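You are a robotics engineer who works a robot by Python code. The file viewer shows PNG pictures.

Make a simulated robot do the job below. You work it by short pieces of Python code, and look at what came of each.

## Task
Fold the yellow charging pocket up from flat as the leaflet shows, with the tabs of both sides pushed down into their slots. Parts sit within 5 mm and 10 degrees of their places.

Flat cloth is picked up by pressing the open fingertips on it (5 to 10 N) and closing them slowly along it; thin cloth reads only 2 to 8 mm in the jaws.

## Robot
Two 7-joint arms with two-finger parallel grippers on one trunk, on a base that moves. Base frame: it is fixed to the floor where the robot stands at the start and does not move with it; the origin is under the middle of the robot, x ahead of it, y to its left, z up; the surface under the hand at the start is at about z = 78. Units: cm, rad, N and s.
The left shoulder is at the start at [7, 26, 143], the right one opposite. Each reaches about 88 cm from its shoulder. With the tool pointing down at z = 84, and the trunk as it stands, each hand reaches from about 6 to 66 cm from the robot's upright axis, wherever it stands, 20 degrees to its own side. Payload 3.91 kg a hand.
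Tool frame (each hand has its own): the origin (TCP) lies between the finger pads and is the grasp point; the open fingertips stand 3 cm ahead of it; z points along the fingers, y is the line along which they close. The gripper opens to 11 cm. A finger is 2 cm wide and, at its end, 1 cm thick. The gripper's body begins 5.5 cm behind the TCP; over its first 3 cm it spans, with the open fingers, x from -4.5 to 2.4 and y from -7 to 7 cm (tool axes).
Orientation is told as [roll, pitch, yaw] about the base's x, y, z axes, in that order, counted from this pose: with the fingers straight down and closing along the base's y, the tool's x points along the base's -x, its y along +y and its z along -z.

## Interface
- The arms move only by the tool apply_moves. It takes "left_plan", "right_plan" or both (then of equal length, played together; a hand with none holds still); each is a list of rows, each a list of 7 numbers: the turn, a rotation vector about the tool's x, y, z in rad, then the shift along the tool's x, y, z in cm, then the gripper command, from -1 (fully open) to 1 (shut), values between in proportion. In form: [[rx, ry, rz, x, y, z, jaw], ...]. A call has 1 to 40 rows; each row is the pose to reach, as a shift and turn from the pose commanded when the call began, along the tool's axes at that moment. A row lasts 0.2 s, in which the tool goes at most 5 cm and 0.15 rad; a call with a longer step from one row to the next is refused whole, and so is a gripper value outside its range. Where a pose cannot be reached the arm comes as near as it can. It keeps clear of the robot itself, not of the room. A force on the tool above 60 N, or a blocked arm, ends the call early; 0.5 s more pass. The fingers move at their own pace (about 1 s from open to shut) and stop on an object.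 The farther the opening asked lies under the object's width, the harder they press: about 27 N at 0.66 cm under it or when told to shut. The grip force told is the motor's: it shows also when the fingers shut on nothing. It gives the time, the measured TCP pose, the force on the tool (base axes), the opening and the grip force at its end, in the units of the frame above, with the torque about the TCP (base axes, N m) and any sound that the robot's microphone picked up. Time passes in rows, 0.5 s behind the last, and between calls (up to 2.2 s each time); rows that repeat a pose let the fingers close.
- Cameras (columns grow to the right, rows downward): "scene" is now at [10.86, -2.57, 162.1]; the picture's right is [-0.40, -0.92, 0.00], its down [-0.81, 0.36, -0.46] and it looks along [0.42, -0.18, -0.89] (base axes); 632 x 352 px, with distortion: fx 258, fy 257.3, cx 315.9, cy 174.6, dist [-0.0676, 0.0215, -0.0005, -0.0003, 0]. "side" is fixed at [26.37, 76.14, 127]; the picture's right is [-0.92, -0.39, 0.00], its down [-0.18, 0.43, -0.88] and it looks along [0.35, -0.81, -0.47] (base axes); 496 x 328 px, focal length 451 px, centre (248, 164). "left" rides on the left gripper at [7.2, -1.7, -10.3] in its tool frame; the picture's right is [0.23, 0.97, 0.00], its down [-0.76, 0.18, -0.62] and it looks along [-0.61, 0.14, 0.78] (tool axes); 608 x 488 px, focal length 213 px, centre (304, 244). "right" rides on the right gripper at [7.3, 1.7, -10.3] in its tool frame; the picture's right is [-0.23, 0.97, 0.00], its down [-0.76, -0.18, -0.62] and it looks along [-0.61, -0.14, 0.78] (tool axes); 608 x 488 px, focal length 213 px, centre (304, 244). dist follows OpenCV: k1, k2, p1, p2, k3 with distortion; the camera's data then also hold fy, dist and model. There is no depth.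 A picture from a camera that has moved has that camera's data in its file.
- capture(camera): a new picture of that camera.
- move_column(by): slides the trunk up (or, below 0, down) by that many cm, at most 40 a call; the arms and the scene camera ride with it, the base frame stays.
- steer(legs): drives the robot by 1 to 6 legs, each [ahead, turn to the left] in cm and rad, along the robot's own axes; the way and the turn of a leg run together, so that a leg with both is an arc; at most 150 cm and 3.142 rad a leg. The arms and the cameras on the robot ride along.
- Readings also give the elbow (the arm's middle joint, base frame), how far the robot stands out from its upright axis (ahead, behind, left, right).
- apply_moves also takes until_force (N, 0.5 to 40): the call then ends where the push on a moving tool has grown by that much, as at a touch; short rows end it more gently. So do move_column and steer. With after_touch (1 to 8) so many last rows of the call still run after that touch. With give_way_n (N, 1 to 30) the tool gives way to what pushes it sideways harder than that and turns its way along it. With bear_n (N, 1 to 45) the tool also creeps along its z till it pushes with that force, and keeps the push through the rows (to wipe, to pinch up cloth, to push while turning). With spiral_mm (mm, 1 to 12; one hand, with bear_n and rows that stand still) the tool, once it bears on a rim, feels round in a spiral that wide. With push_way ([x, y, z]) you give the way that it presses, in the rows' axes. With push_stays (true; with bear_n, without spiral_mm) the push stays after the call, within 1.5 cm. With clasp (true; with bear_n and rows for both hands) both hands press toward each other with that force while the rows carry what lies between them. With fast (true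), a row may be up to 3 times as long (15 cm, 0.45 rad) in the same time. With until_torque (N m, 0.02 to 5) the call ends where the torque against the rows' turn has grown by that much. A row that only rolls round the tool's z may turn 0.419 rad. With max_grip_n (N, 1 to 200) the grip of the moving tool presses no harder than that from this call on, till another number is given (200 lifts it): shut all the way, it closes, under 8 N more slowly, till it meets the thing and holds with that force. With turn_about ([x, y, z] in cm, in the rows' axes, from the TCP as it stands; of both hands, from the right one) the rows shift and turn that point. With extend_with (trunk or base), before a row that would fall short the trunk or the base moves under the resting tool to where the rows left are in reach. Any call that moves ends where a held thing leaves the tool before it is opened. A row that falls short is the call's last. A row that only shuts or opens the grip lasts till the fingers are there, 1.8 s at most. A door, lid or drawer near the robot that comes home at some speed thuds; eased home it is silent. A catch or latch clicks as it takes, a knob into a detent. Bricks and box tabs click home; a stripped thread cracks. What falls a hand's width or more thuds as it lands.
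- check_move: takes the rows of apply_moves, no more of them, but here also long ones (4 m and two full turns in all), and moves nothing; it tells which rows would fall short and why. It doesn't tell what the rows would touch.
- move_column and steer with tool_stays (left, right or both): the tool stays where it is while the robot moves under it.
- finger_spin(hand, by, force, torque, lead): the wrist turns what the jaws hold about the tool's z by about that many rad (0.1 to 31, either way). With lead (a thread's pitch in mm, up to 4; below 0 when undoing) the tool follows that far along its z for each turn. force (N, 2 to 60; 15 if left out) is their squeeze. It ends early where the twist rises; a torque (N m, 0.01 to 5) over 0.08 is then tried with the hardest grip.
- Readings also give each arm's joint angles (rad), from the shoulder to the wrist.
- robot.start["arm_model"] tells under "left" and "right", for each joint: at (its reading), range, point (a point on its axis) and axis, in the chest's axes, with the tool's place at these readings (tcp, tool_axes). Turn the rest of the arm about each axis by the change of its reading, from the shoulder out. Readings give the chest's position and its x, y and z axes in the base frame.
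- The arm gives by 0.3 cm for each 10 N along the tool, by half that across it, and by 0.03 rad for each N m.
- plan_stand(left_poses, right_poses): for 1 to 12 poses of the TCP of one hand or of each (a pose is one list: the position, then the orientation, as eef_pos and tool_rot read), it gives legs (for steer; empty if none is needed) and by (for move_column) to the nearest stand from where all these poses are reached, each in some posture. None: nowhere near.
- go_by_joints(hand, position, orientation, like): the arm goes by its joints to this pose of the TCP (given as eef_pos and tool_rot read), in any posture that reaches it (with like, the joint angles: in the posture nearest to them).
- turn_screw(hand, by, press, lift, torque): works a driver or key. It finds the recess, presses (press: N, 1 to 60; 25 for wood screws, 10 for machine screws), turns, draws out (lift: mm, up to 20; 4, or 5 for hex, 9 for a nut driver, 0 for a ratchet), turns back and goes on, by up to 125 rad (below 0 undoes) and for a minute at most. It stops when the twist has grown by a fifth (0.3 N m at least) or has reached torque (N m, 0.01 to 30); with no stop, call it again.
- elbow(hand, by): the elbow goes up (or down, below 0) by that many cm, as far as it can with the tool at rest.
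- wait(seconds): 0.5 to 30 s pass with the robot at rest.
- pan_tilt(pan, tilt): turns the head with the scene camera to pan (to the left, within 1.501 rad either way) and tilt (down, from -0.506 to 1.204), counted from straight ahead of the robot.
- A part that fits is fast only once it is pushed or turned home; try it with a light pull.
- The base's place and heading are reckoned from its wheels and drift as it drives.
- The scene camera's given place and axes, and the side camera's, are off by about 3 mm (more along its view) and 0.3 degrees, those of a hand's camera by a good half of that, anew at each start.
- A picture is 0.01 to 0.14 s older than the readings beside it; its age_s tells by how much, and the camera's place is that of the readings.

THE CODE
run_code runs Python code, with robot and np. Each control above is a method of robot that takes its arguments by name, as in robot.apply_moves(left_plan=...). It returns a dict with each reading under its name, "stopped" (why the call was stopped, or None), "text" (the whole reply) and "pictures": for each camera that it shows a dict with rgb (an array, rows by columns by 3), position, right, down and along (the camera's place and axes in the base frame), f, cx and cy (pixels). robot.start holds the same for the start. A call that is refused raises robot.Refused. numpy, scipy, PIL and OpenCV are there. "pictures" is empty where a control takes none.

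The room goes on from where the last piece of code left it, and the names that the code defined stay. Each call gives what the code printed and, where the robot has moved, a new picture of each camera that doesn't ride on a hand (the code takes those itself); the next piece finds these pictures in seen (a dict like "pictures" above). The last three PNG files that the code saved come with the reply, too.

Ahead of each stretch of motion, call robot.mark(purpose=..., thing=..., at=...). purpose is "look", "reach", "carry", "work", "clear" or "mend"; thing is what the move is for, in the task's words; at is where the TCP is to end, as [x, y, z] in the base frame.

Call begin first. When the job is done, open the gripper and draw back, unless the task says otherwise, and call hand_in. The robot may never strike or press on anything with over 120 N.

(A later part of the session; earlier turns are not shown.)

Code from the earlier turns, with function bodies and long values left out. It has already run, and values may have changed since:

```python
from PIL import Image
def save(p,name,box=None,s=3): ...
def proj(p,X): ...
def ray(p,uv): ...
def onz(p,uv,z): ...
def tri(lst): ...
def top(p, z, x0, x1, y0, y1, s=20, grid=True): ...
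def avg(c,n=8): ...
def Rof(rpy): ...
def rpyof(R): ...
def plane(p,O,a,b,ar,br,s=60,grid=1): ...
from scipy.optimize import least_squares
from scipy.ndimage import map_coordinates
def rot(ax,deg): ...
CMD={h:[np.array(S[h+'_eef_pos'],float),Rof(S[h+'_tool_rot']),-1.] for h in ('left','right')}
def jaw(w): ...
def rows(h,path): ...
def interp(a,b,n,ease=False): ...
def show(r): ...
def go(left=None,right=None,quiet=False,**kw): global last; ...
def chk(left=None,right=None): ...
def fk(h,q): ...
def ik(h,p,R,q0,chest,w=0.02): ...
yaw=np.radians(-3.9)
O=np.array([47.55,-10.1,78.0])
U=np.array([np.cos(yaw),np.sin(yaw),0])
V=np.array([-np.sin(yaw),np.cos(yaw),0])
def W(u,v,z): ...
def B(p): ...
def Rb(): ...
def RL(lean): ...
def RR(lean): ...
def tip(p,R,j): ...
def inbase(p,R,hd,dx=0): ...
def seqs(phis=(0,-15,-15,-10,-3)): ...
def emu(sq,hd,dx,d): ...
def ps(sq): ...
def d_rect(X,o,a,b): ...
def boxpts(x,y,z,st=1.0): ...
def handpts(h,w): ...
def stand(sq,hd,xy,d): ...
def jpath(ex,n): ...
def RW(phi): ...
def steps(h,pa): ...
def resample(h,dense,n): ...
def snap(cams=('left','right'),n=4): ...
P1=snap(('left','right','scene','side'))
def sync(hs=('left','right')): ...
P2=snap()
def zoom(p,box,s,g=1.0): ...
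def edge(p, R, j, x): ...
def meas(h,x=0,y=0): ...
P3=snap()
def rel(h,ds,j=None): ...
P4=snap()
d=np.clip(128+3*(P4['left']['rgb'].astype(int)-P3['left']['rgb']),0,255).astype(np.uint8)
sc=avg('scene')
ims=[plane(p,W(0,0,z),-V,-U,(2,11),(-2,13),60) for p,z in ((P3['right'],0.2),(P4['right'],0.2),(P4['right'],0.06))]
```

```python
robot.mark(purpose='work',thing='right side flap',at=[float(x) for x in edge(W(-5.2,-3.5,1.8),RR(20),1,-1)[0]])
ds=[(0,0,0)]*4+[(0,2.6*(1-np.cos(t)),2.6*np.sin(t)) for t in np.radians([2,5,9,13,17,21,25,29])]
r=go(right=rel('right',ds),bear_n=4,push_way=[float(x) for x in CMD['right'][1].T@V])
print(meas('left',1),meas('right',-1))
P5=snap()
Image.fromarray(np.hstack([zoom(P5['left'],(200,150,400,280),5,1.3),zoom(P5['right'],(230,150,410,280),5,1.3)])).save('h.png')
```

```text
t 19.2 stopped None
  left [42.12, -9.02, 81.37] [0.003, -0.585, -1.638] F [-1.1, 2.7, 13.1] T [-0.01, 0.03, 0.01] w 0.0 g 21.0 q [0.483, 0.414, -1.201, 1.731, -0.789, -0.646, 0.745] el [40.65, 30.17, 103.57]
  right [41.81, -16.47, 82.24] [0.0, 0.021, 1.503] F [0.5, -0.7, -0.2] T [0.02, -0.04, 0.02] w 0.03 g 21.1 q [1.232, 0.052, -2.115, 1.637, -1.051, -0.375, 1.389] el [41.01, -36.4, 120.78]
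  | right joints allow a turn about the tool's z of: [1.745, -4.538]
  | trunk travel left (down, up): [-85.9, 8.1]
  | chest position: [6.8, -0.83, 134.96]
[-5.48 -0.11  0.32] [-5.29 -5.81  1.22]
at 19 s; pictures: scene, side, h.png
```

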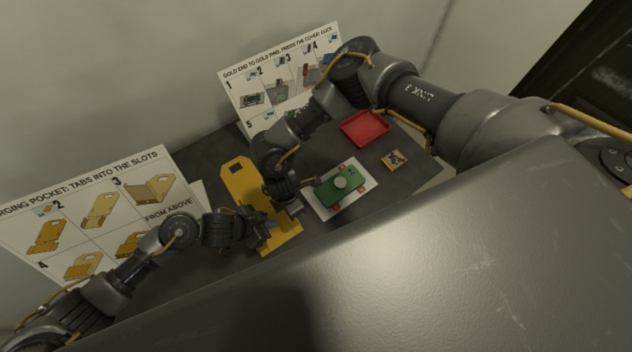

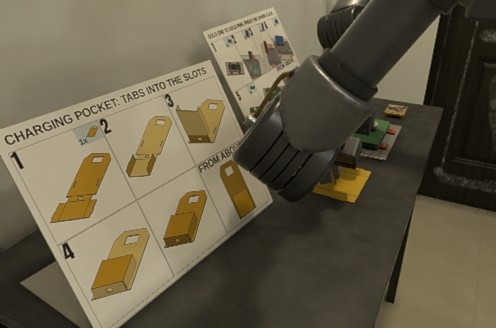

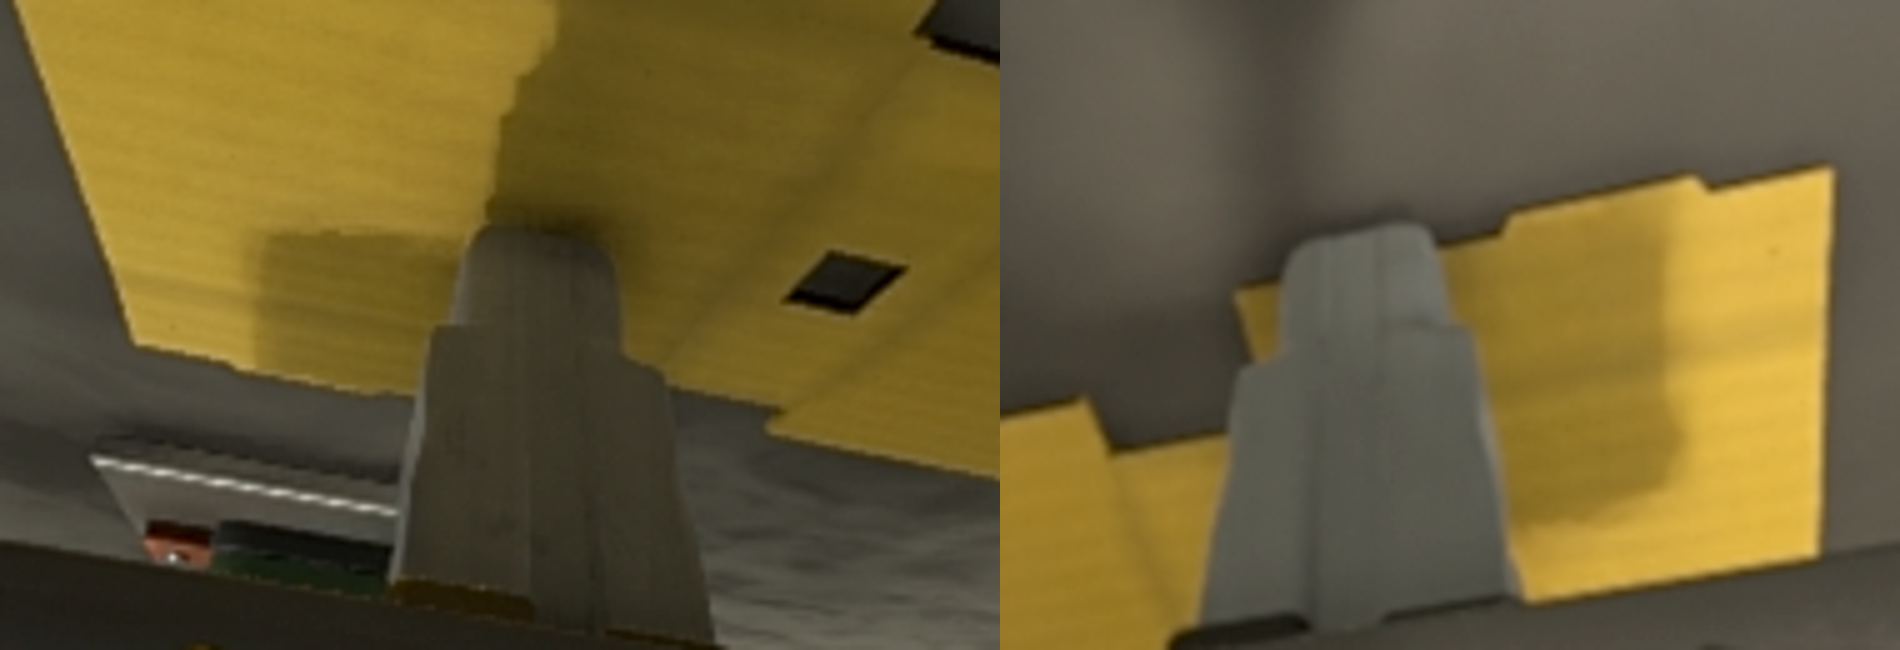

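```python
P5=snap(n=8)
d=np.clip(128+3*(P5['left']['rgb'].astype(int)-P3['left']['rgb']),0,255).astype(np.uint8)
save(d,'d.png',(150,50,550,300),4)
Image.fromarray(zoom(P5['left'],(300,60,500,200),8,2.2)).save('h.png')
print(r['text'])
```

```text
time: 19.2
left_eef_pos: [42.12, -9.02, 81.37]
left_tool_rot: [0.003, -0.585, -1.638]
left_wrist_force: [-1.1, 2.7, 13.1]
left_still pressing with: 12
left_wrist_torque: [-0.01, 0.03, 0.01]
left_width: 0.0
left_grip_force: 21.0
left_joint angles: [0.483, 0.414, -1.201, 1.731, -0.789, -0.646, 0.745]
left_elbow: [40.65, 30.17, 103.57]
right_eef_pos: [41.81, -16.47, 82.24]
right_tool_rot: [0.0, 0.021, 1.503]
right_wrist_force: [0.5, -0.7, -0.2]
right_wrist_torque: [0.02, -0.04, 0.02]
right_width: 0.03
right_grip_force: 21.1
right_joint angles: [1.232, 0.052, -2.115, 1.637, -1.051, -0.375, 1.389]
right_elbow: [41.01, -36.4, 120.78]
right joints allow a turn about the tool's z of: [1.745, -4.538]
trunk travel left (down, up): [-85.9, 8.1]
robot x, y, heading: [6.85, -0.94, -0.265]
stands out: [49.2, 28.4, 46.0, 33.2]
chest position: [6.8, -0.83, 134.96]
chest axes: [[0.9655, -0.2604, 0.0008], [0.2604, 0.9655, -0.0003], [-0.0007, 0.0005, 1.0]]
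head pan, tilt: [-0.412, 1.091]
at 19 s; pictures: d.png, h.png
```

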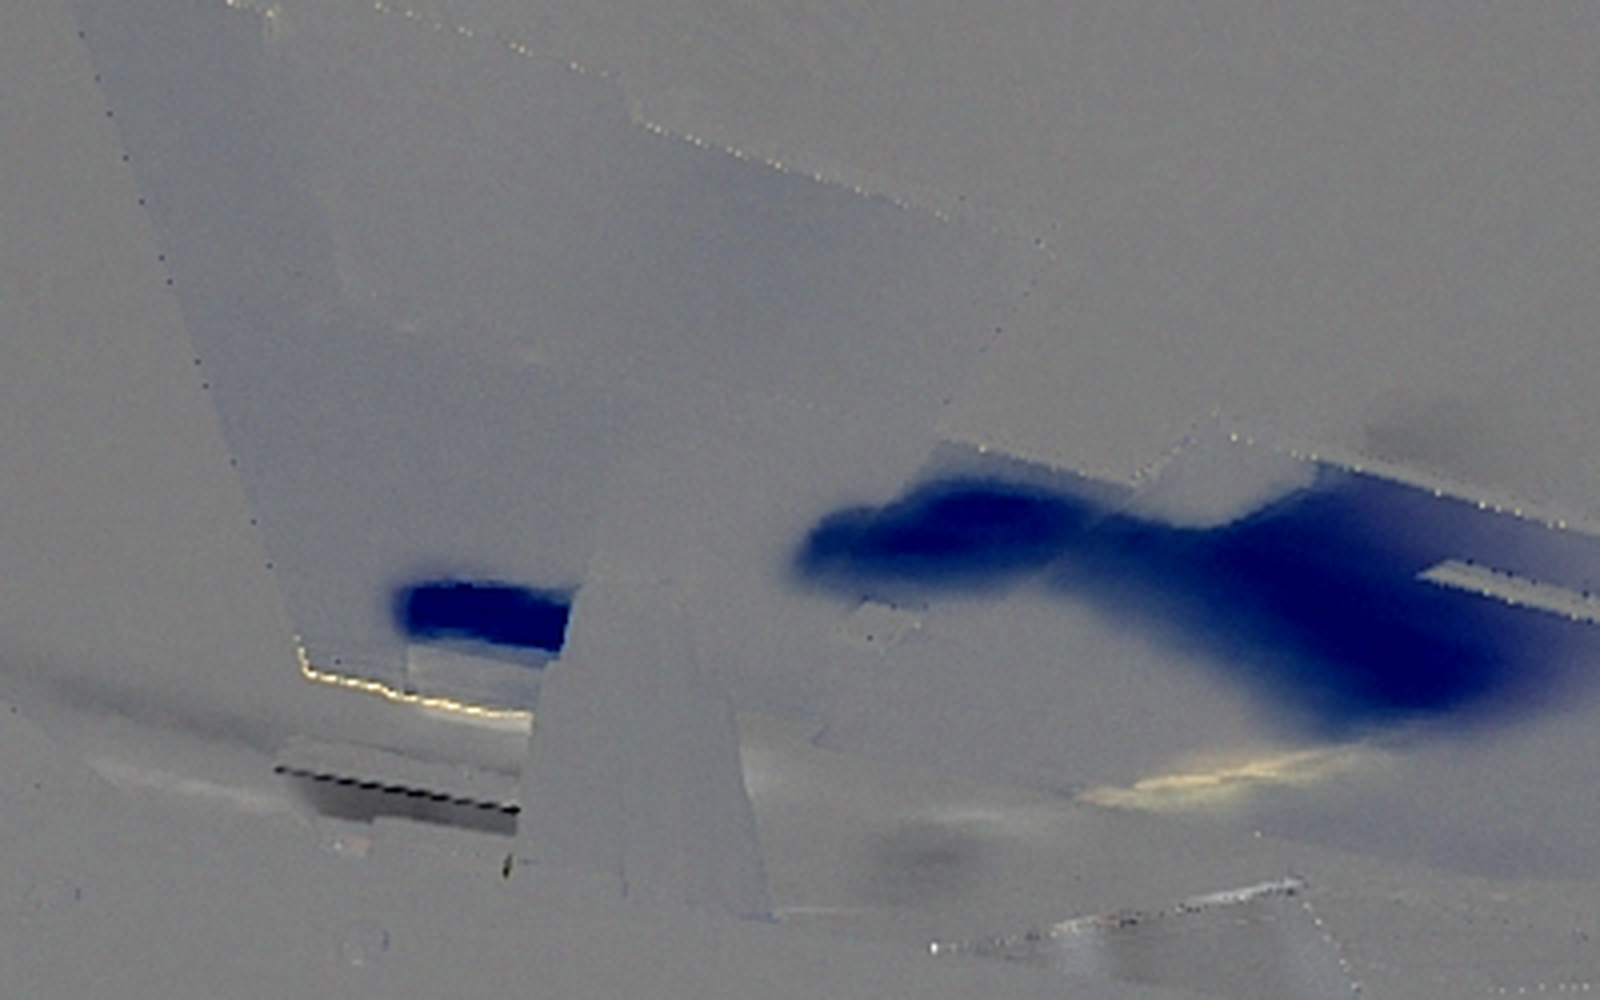

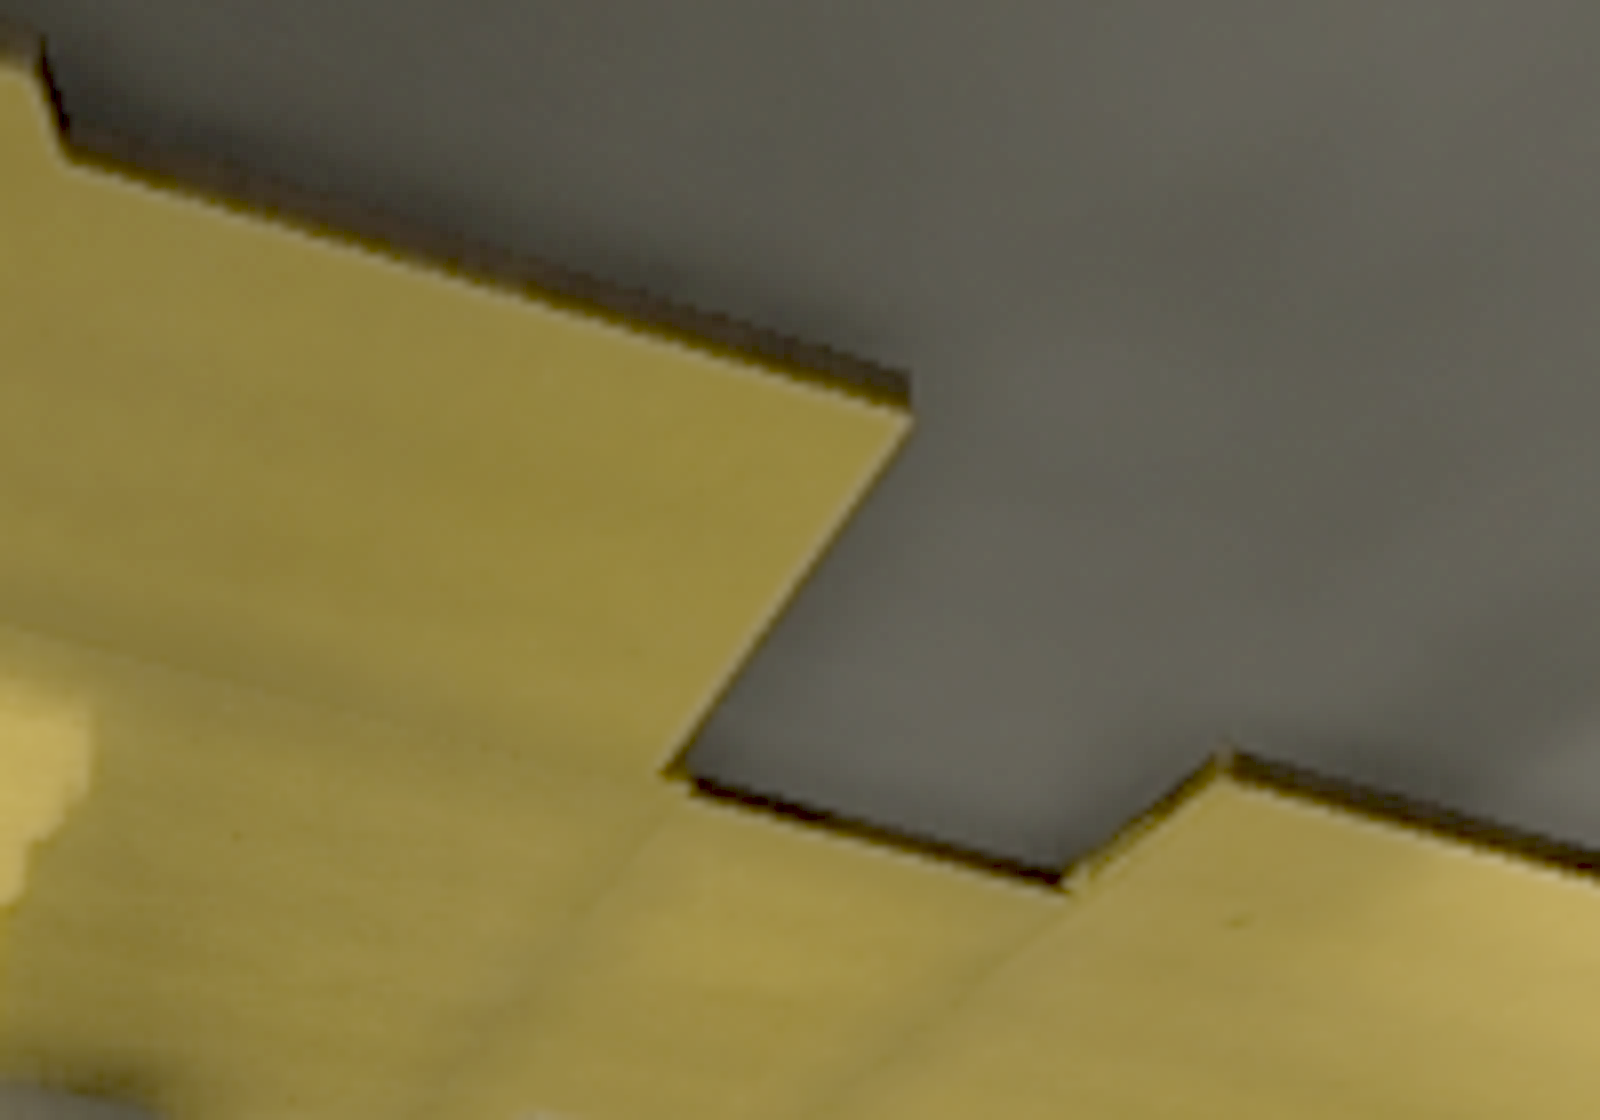

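```python
robot.mark(purpose='mend',thing='right side flap',at=[float(x) for x in edge(W(-5.2,-6.7,0.0),RR(-1),1,-1)[0]])
r=go(right=rel('right',[(0,-0.7,-0.3),(0,-1.25,-0.7),(0,-1.35,-1.15),(0,-1.3,-1.29),(0,-1.1,-1.3),(0,-0.95,-1.3),(0,-0.85,-1.3),(0,-0.8,-1.3),(0,-0.8,-1.3),(0,-0.8,-1.3)]))
print(meas('left',1),meas('right',-1))
P6=snap()
Image.fromarray(np.hstack([zoom(P6['left'],(200,150,400,280),5,1.3),zoom(P6['right'],(230,150,410,280),5,1.3)])).save('h.png')
d=np.clip(128+3*(P6['left']['rgb'].astype(int)-P5['left']['rgb']),0,255).astype(np.uint8)
save(d,'d.png',(150,50,550,300),3)
```

```text
t 21.3 stopped None
  left [42.12, -9.03, 81.37] [0.002, -0.585, -1.635] F [-0.8, 2.3, 12.9] T [-0.01, 0.04, -0.01] w 0.0 g 21.4 q [0.483, 0.414, -1.201, 1.731, -0.789, -0.648, 0.745] el [40.65, 30.17, 103.57]
  right [41.77, -17.42, 81.1] [0.0, 0.025, 1.503] F [0.6, -1.9, -0.7] T [-0.06, -0.03, 0.03] w 0.03 g 21.4 q [1.211, 0.068, -2.128, 1.607, -1.025, -0.384, 1.344] el [40.4, -36.64, 120.13]
  | left_mean force: [-0.44, 2.49, 12.45]
  | right_mean force: [0.45, -1.95, -0.33]
  | right joints allow a turn about the tool's z of: [1.92, -4.538]
  | trunk travel left (down, up): [-85.9, 8.1]
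  | chest position: [6.81, -0.87, 134.96]
[-5.48 -0.12  0.32] [-5.27 -6.77  0.08]
at 21 s; pictures: scene, side, h.png, d.png
```

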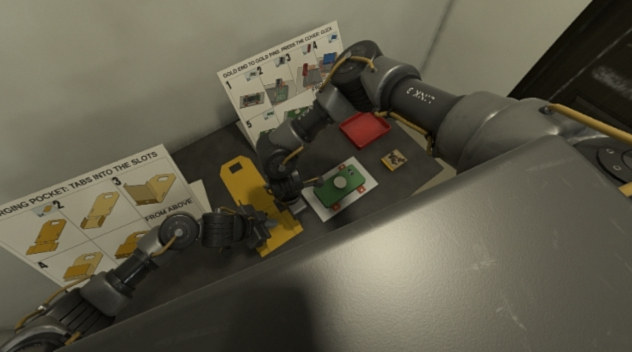

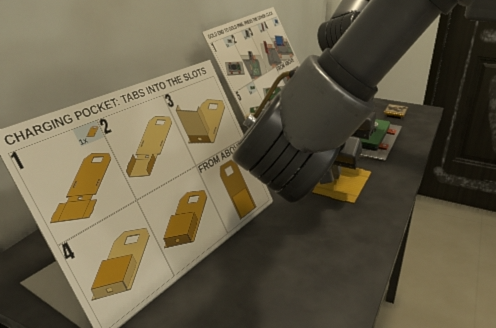

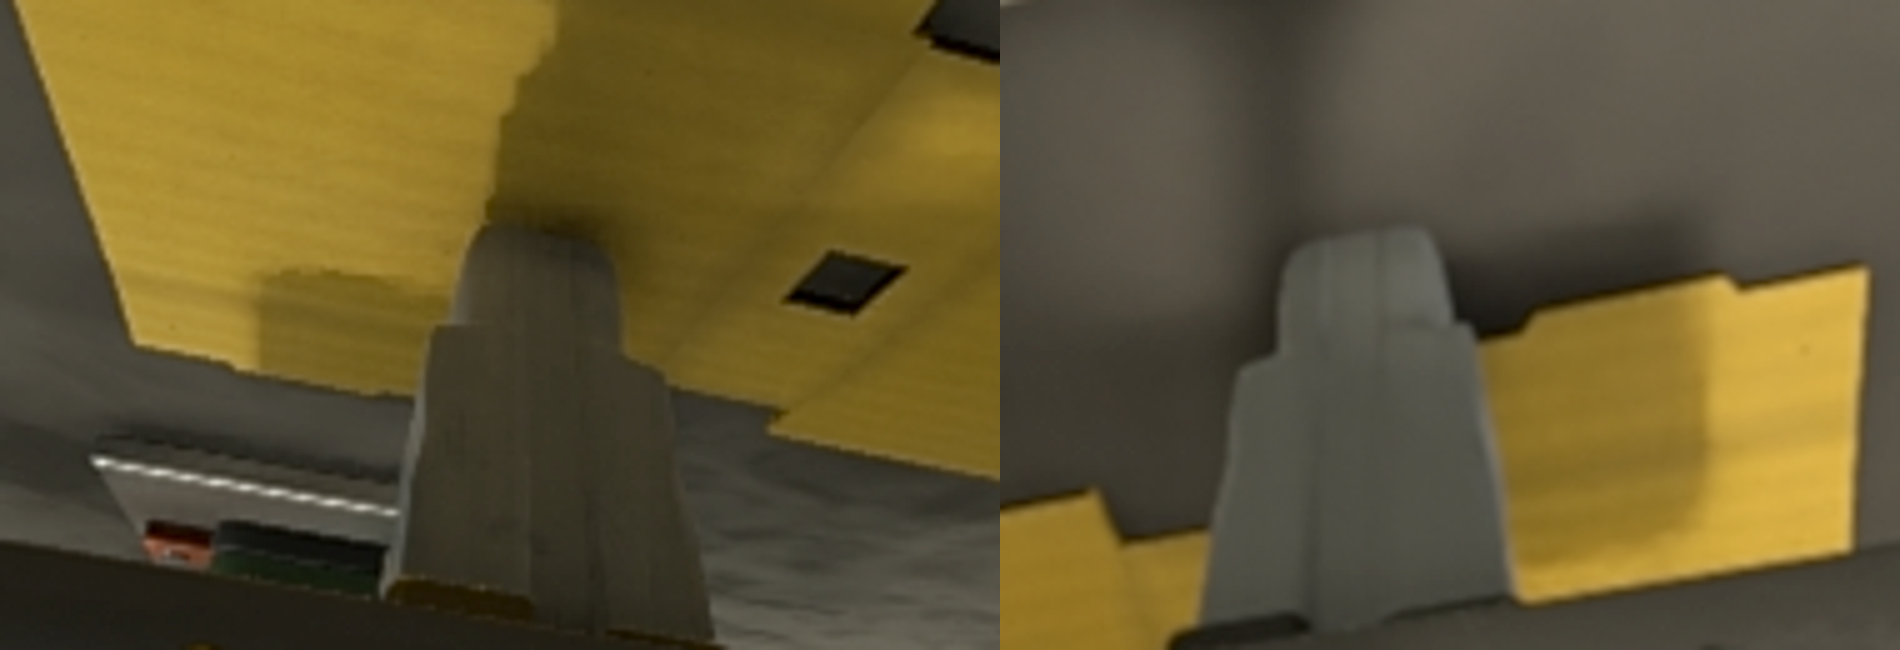

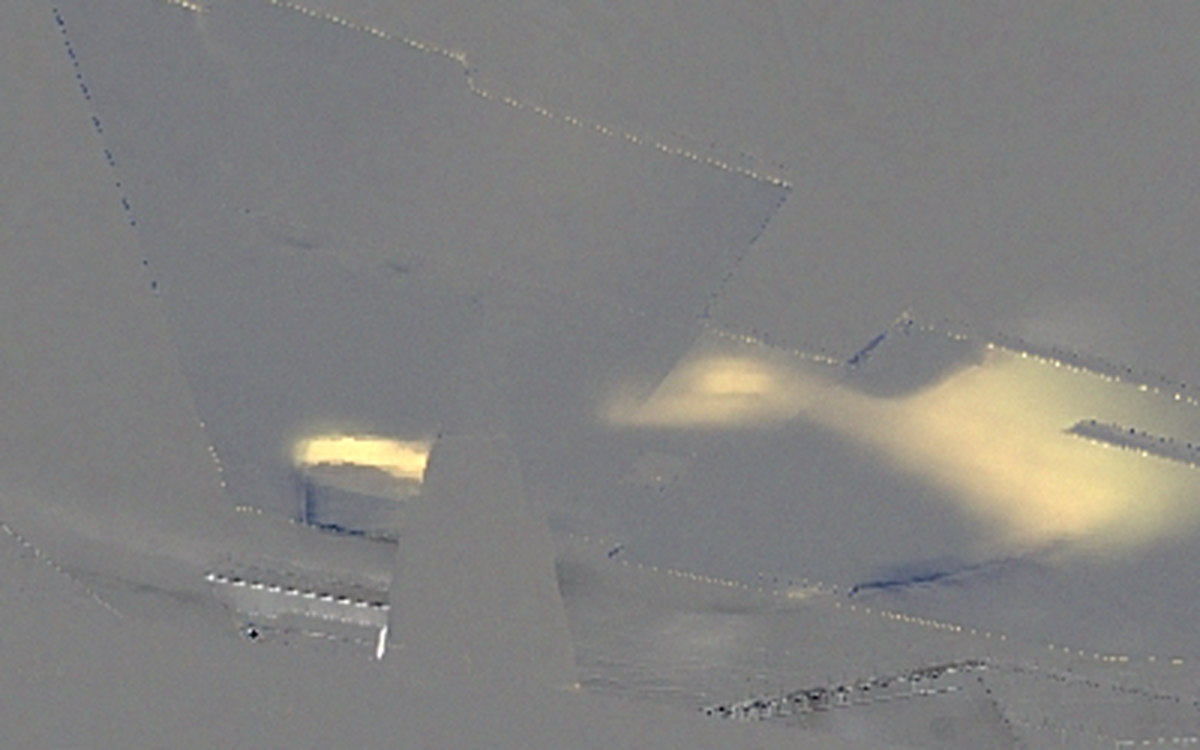

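```python
r=go(right=rel('right',[(0,-0.2,-0.1),(0,-0.2,-0.2),(0,0,-0.2),(0,0.15,-0.2),(0,0.3,-0.2),(0,0.3,-0.2),(0,0.3,-0.2)]))
print(meas('left',1),meas('right',-1))
P7=snap()
Image.fromarray(np.hstack([zoom(P7['left'],(200,150,400,280),5,1.3),zoom(P7['right'],(230,150,410,280),5,1.3)])).save('h.png')
d=np.clip(128+3*(P7['left']['rgb'].astype(int)-P5['left']['rgb']),0,255).astype(np.uint8)
save(d,'d.png',(150,50,550,300),3)
```

```text
t 22.8 stopped None
  left [42.11, -9.03, 81.37] [0.001, -0.581, -1.638] F [-0.9, 2.1, 12.6] T [-0.01, 0.03, -0.06] w 0.0 g 20.3 q [0.485, 0.415, -1.201, 1.731, -0.789, -0.648, 0.745] el [40.65, 30.17, 103.57]
  right [41.77, -17.39, 81.1] [-0.001, 0.029, 1.504] F [-0.8, -7.9, 5.7] T [-0.17, 0.02, -0.02] w 0.03 g 21.1 q [1.21, 0.063, -2.126, 1.602, -1.033, -0.384, 1.349] el [40.56, -36.9, 120.13]
  | left_mean force: [-0.57, 3.71, 12.52]
  | right_mean force: [0.12, -7.52, 6.01]
  | right joints allow a turn about the tool's z of: [1.92, -4.538]
  | trunk travel left (down, up): [-85.9, 8.1]
  | chest position: [6.76, -0.88, 134.84]
[-5.5  -0.11  0.31] [-5.27 -6.75  0.07]
at 23 s; pictures: scene, side, h.png, d.png
```

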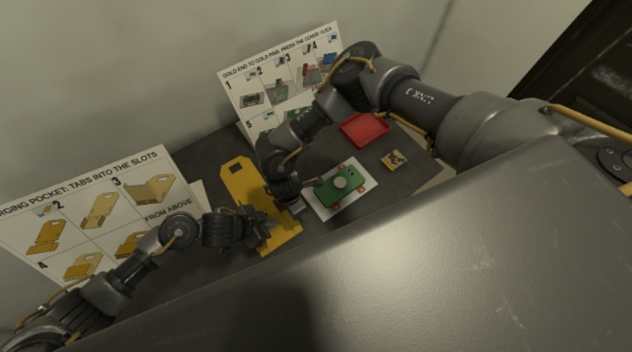

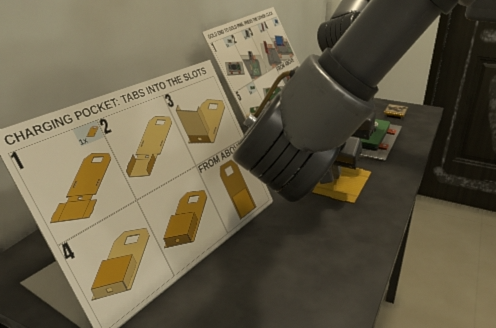

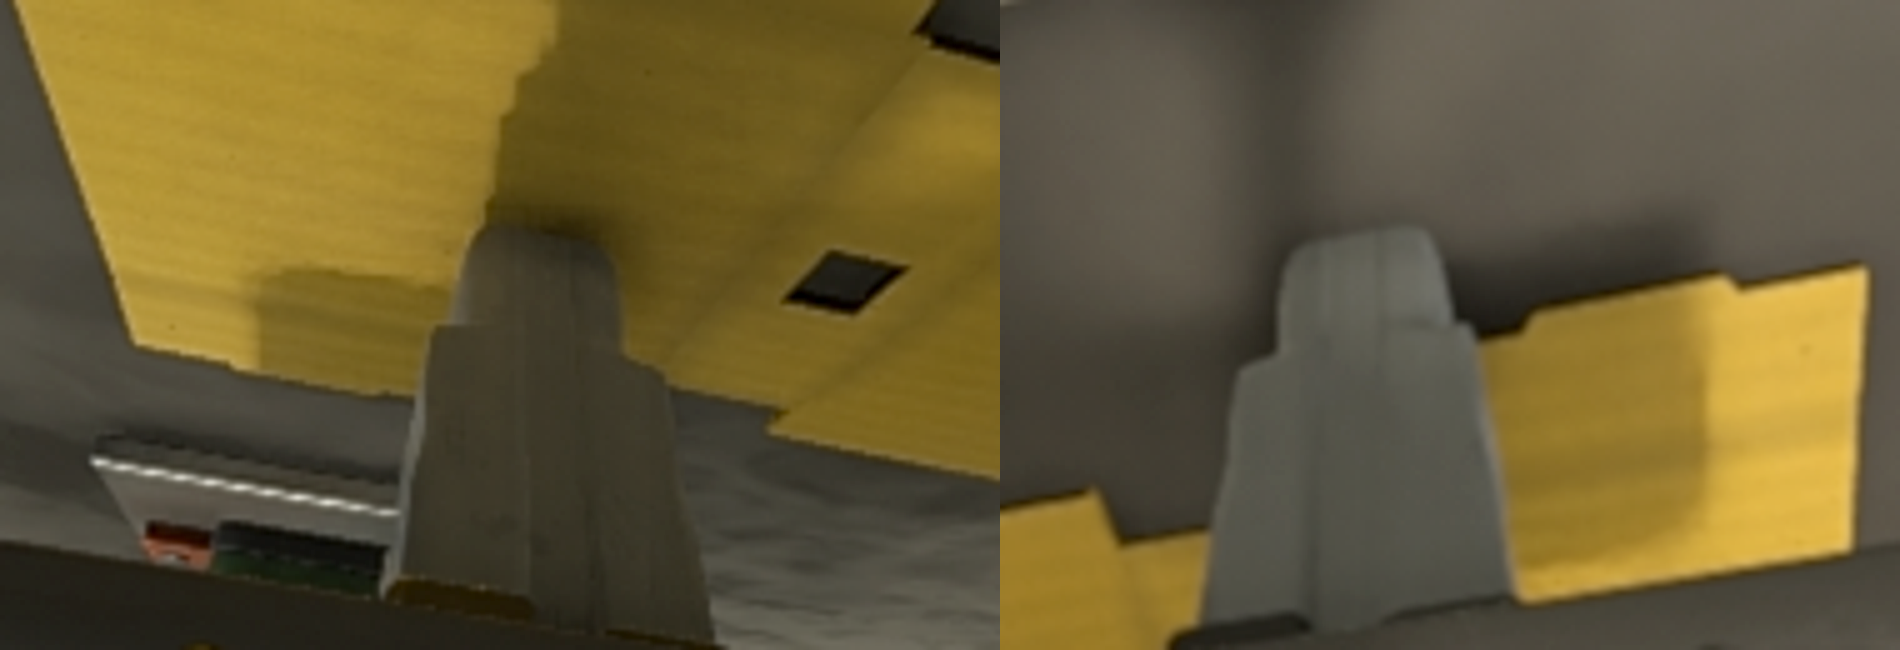

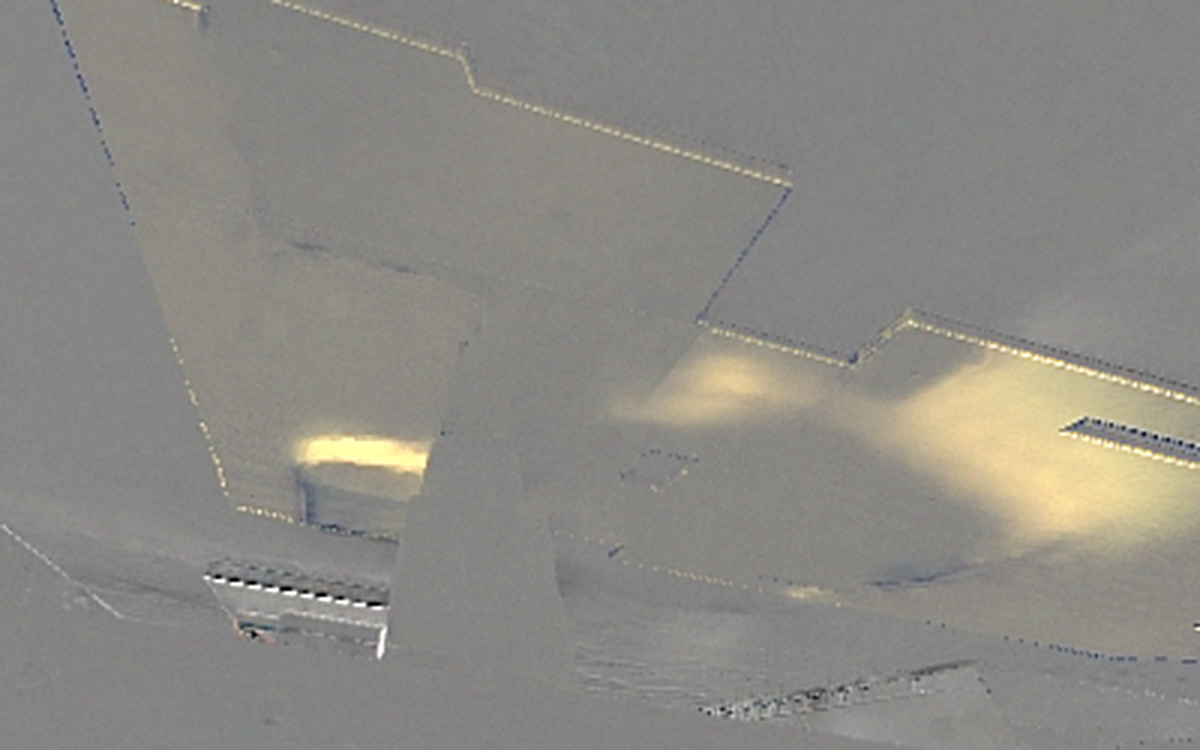

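```python
robot.mark(purpose='work',thing='right side flap',at=[float(x) for x in edge(W(-5.2,-3.5,1.8),RR(20),1,-1)[0]])
ds=[(0,0,0.2)]+[(0,2.2*(1-np.cos(t))+0.1*np.sin(t),0.2+2.2*np.sin(t)) for t in np.radians([6,13,21,29,37,45,52])]
ds.append((0,ds[-1][1]+0.3,ds[-1][2]+0.05))
r=go(right=rel('right',ds+[ds[-1]]))
print(meas('left',1),meas('right',-1))
P8=snap()
Image.fromarray(np.hstack([zoom(P8['left'],(200,150,400,280),5,1.3),zoom(P8['right'],(230,150,410,280),5,1.3)])).save('h.png')
```

```text
t 25.1 stopped None
  left [42.12, -8.98, 81.37] [0.001, -0.585, -1.636] F [-1.4, 3.4, 12.6] T [-0.02, 0.03, -0.02] w 0.0 g 21.0 q [0.483, 0.415, -1.199, 1.731, -0.789, -0.648, 0.745] el [40.65, 30.17, 103.57]
  right [41.87, -15.87, 82.82] [-0.001, 0.023, 1.501] F [-0.2, 0.2, 0.4] T [0.01, -0.03, -0.01] w 0.03 g 21.1 q [1.232, 0.04, -2.096, 1.639, -1.075, -0.375, 1.401] el [40.96, -35.87, 121.17]
  | right joints allow a turn about the tool's z of: [1.745, -4.538]
  | trunk travel left (down, up): [-85.9, 8.1]
  | chest position: [6.83, -0.88, 134.88]
[-5.49 -0.07  0.32] [-5.27 -5.21  1.8 ]
at 25 s; pictures: scene, side, h.png
```

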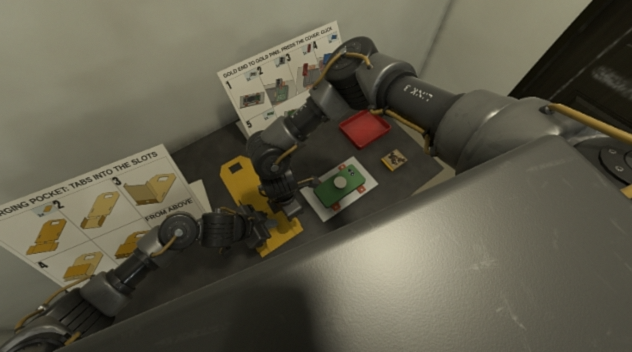

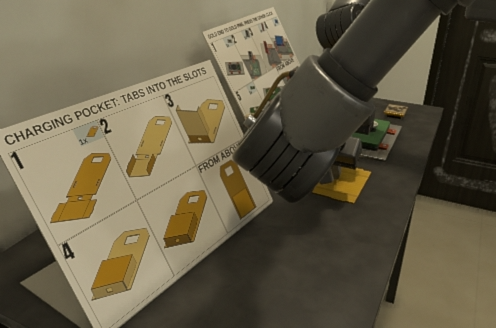

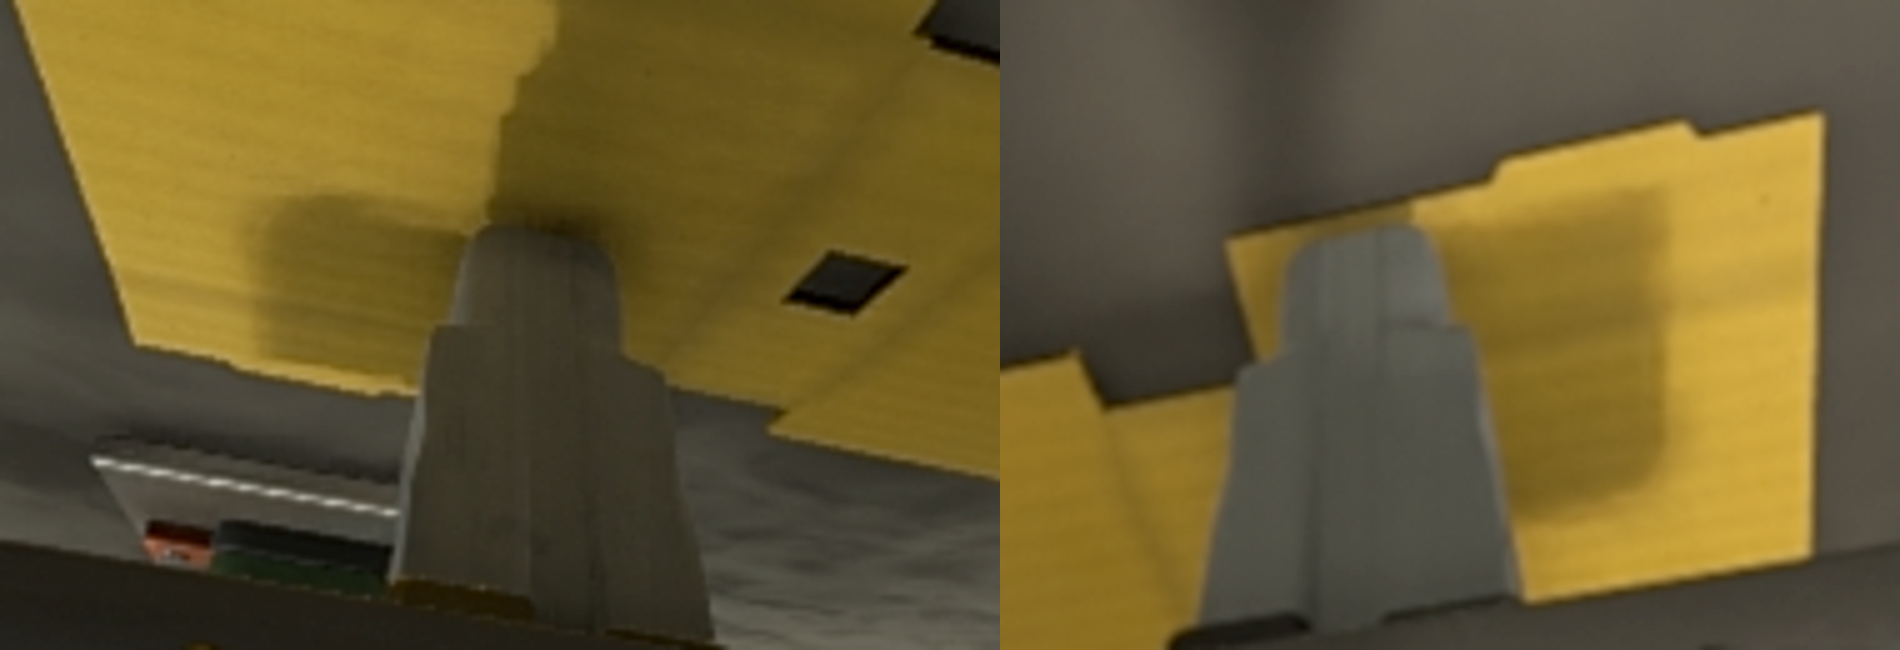

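```python
for p,uvs in ((P2['left'],[(88,0),(140,108),(190,213)]),(P2['right'],[(504,0),(470,160),(448,250)]),(P1['right'],[(437,0),(380,250)])):
    print([np.round(B(onz(p,uv,78.05)),2).tolist() for uv in uvs])
d=np.clip(128+3*(P8['left']['rgb'].astype(int)-P5['left']['rgb']),0,255).astype(np.uint8)
save(d,'d.png',(150,50,550,300),3)
ims=[plane(p,W(0,0,0.05),-V,-U,(-12,12),(8,28),25) for p in (P2['left'],P2['right'],P1['right'])]
Image.fromarray(np.hstack(ims)).save('t.png')
```

```text
[[-22.1, 12.41, 0.05], [-22.08, 5.94, 0.05], [-22.12, -10.42, 0.05]]
[[-21.81, -18.2, 0.05], [-22.15, -7.42, 0.05], [-22.15, 4.32, 0.05]]
[[-21.83, -13.34, 0.05], [-24.0, 16.46, 0.05]]
at 25 s; pictures: d.png, t.png
```

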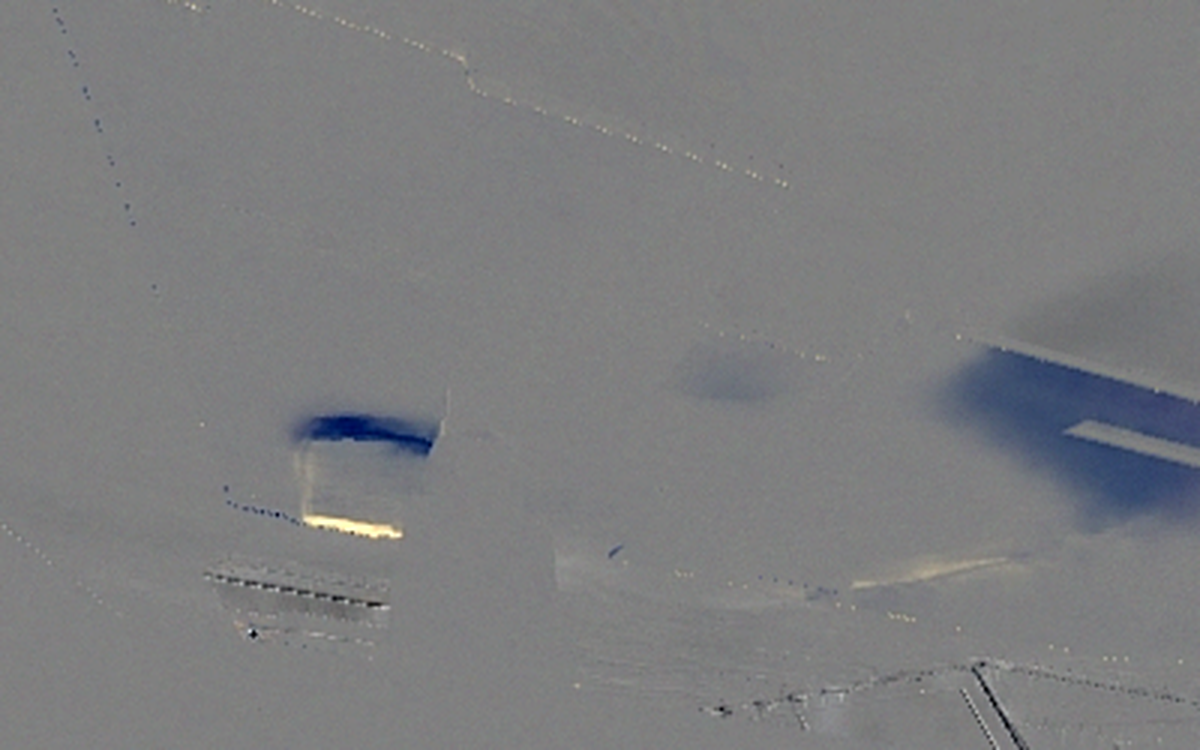

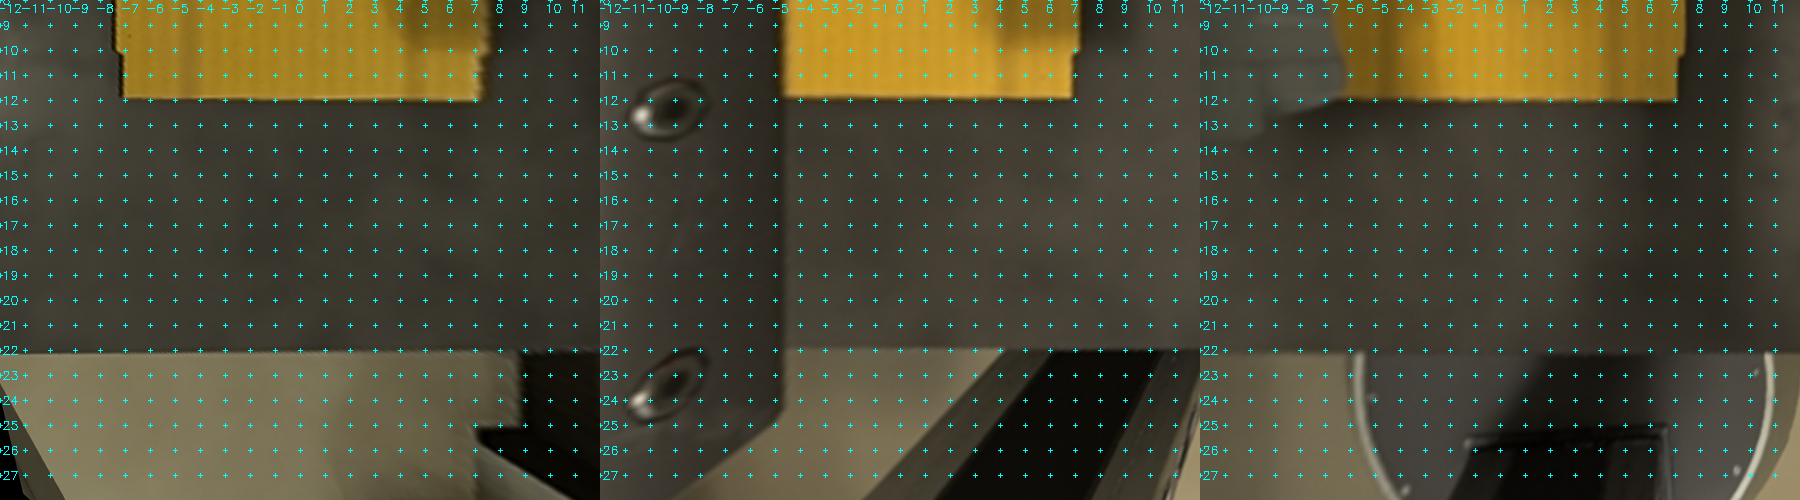

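```python
def ymask(p):
    a=p['rgb'].astype(float); return (a[...,0]-a[...,2])/(a[...,0]+8)>0.55
robot.mark(purpose='carry',thing='charging pocket, its flaps out over the table edge',at=[27.4,-5.0,81.4])
r=robot.steer(legs=[[-4.0,0]]); last=r; show(r); print(r['robot x, y, heading'])
P9=snap(n=1)
a,b=ymask(P8['left']),ymask(P9['left']); iou=(a&b).sum()/(a|b).sum(); print('iou',iou)
if iou>0.9 and not r['stopped']:
    r=robot.steer(legs=[[-11.2,0]]); last=r; show(r); print(r['robot x, y, heading'])
    P9=snap()
sync()
Image.fromarray(np.hstack([zoom(P9['left'],(100,0,560,300),2,1.3),zoom(P9['right'],(80,0,540,300),2,1.3)])).save('h.png')
```

```text
t 26.3 stopped None
  left [38.33, -7.73, 81.35] [0.004, -0.583, -1.636] F [1.9, 3.1, 11.9] T [0.0, -0.08, 0.03] w 0.0 g 21.2 q [0.483, 0.415, -1.199, 1.728, -0.785, -0.646, 0.742] el [36.58, 31.18, 103.68]
  right [37.92, -14.87, 82.75] [0.001, 0.019, 1.504] F [0.0, 0.2, -0.1] T [0.01, -0.02, 0.01] w 0.03 g 21.0 q [1.23, 0.04, -2.096, 1.637, -1.075, -0.375, 1.401] el [37.34, -34.63, 120.75]
  | trunk travel left (down, up): [-85.9, 8.1]
  | chest position: [2.8, 0.34, 134.89]
[3.38, 0.03, -0.262]
iou 0.8800848420574199
at 26 s; pictures: scene, side, h.png
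```

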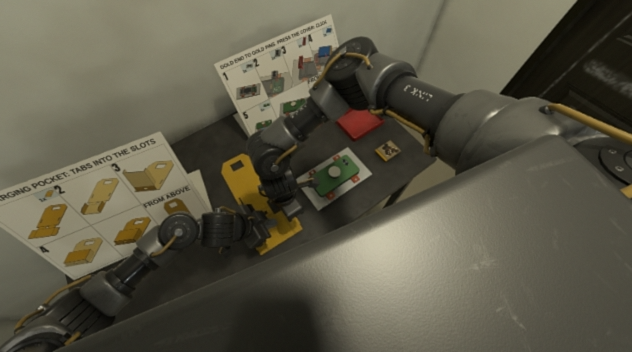

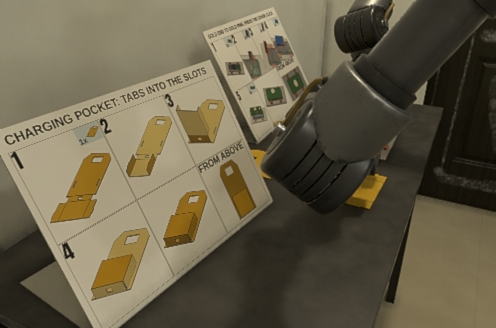

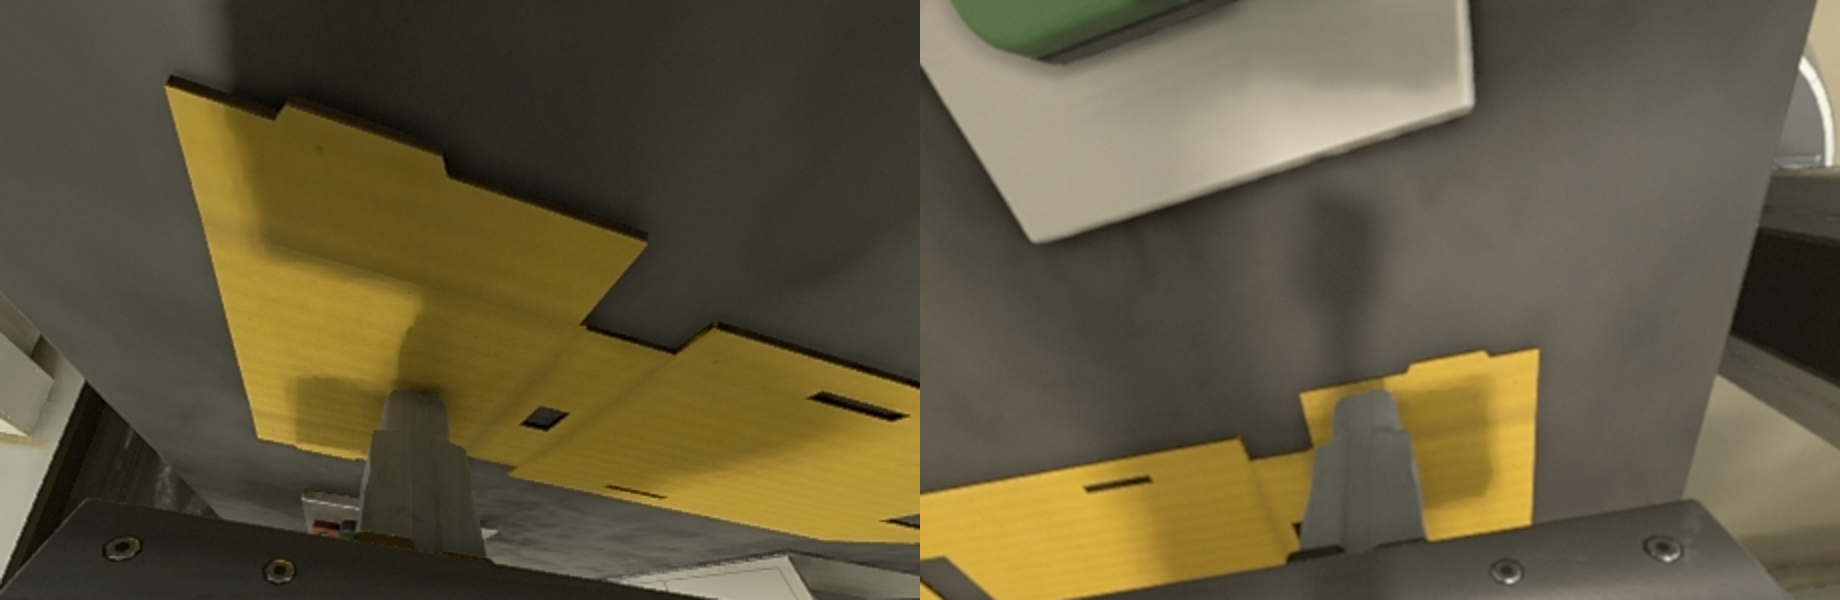

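```python
BACK=[(-0.05,4.5),(-0.05,5.65),(19.3,5.65),(22.4,3.65),(22.4,-3.65),(19.3,-5.65),(-0.05,-5.65),(-0.05,-4.5)]
FLAT=[(-0.05,-4.5),(-2.95,-4.5),(-3.05,-7.07),(-7.15,-7.07),(-7.35,-7.35),(-10,-7.35),(-10.2,-7.07),(-11.92,-7.07),(-11.92,7.07),(-10.2,7.07),(-10,7.35),(-7.35,7.35),(-7.15,7.07),(-3.05,7.07),(-2.95,4.5),(-0.05,4.5)]
WIN=[(17.35,2),(17.35,-2),(20.35,-2),(20.35,2),(17.35,2)]
def samples(polys):
    pts=[];nr=[]
    for pl in polys:
        for a,b in zip(pl,pl[1:]):
            a=np.array(a);b=np.array(b);L_=np.linalg.norm(b-a)
            if L_<1: continue
            t=(b-a)/L_; n=np.array([-t[1],t[0]])
            for s in np.arange(0.4,L_-0.3,0.3): pts.append(a+s*t);nr.append(n)
    return np.array(pts),np.array(nr)
def fitpose(p,x0,polys,z=78.27,rng=(1.5,0.8,0.4,0.3)):
    pts,nr=samples(polys); a=p['rgb'].astype(float); Y=a[...,0]-a[...,2]; x=np.array(x0,float)
    def T(x,q):
        c,s=np.cos(x[2]),np.sin(x[2]); return np.stack([x[0]+c*q[...,0]-s*q[...,1],x[1]+s*q[...,0]+c*q[...,1],np.full(q.shape[:-1],z)],-1)
    for rg in rng:
        ss=np.linspace(-rg,rg,61); Q=T(x,pts[:,None]+ss[None,:,None]*nr[:,None]); uv=proj(p,Q)
        val=map_coordinates(Y,[uv[...,1],uv[...,0]],order=1,cval=np.nan)
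        tg=[];ii=[]
        for i,v in enumerate(val):
            if np.isnan(v).any() or v[:5].mean()<45 or v[-5:].mean()>0.6*v[:5].mean(): continue
            m=(v[:8].mean()+v[-8:].mean())/2; k=np.where(v>m)[0].max()
            if k>=60: continue
            f=(v[k]-m)/(v[k]-v[k+1]); tg.append(Q[i,k]*(1-f)+Q[i,k+1]*f); ii.append(i)
        tg=np.array(tg); N=T(x,nr[ii])-T(x,np.zeros(2))
        s=least_squares(lambda x:((T(x,pts[ii])-tg)*N).sum(1),x,loss='cauchy',f_scale=rg/5); x=s.x
    print('fit',np.round(x[:2],2),round(np.degrees(x[2]),2),len(ii),round(np.median(abs(s.fun)),3))
    return x
def setframe(x):
    global O,U,V,yaw
    yaw=x[2];O=np.array([x[0],x[1],78.0]);U=np.array([np.cos(yaw),np.sin(yaw),0]);V=np.array([-np.sin(yaw),np.cos(yaw),0])
TE=(W(-22.05,0,0),U.copy())
for c in ('left','right'): fitpose(P8[c],[O[0],O[1],yaw],[BACK,FLAT,WIN])
for c in ('left','right'): x=fitpose(P9[c],[O[0]-3.8,O[1]+1,yaw-0.04],[BACK,FLAT,WIN])
setframe(x); print(meas('left',1), (W(*meas('left',1))-TE[0])@TE[1])
```

```text
fit [47.65 -9.92] -4.01 239 0.018
fit [47.57 -9.91] -4.12 209 0.009
fit [44.16 -9.23] -5.33 242 0.033
fit [44.12 -9.25] -5.64 216 0.014
[-5.87  0.13  0.3 ] 12.708080200022025
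at 26 s; pictures: none, as the robot has not moved
```

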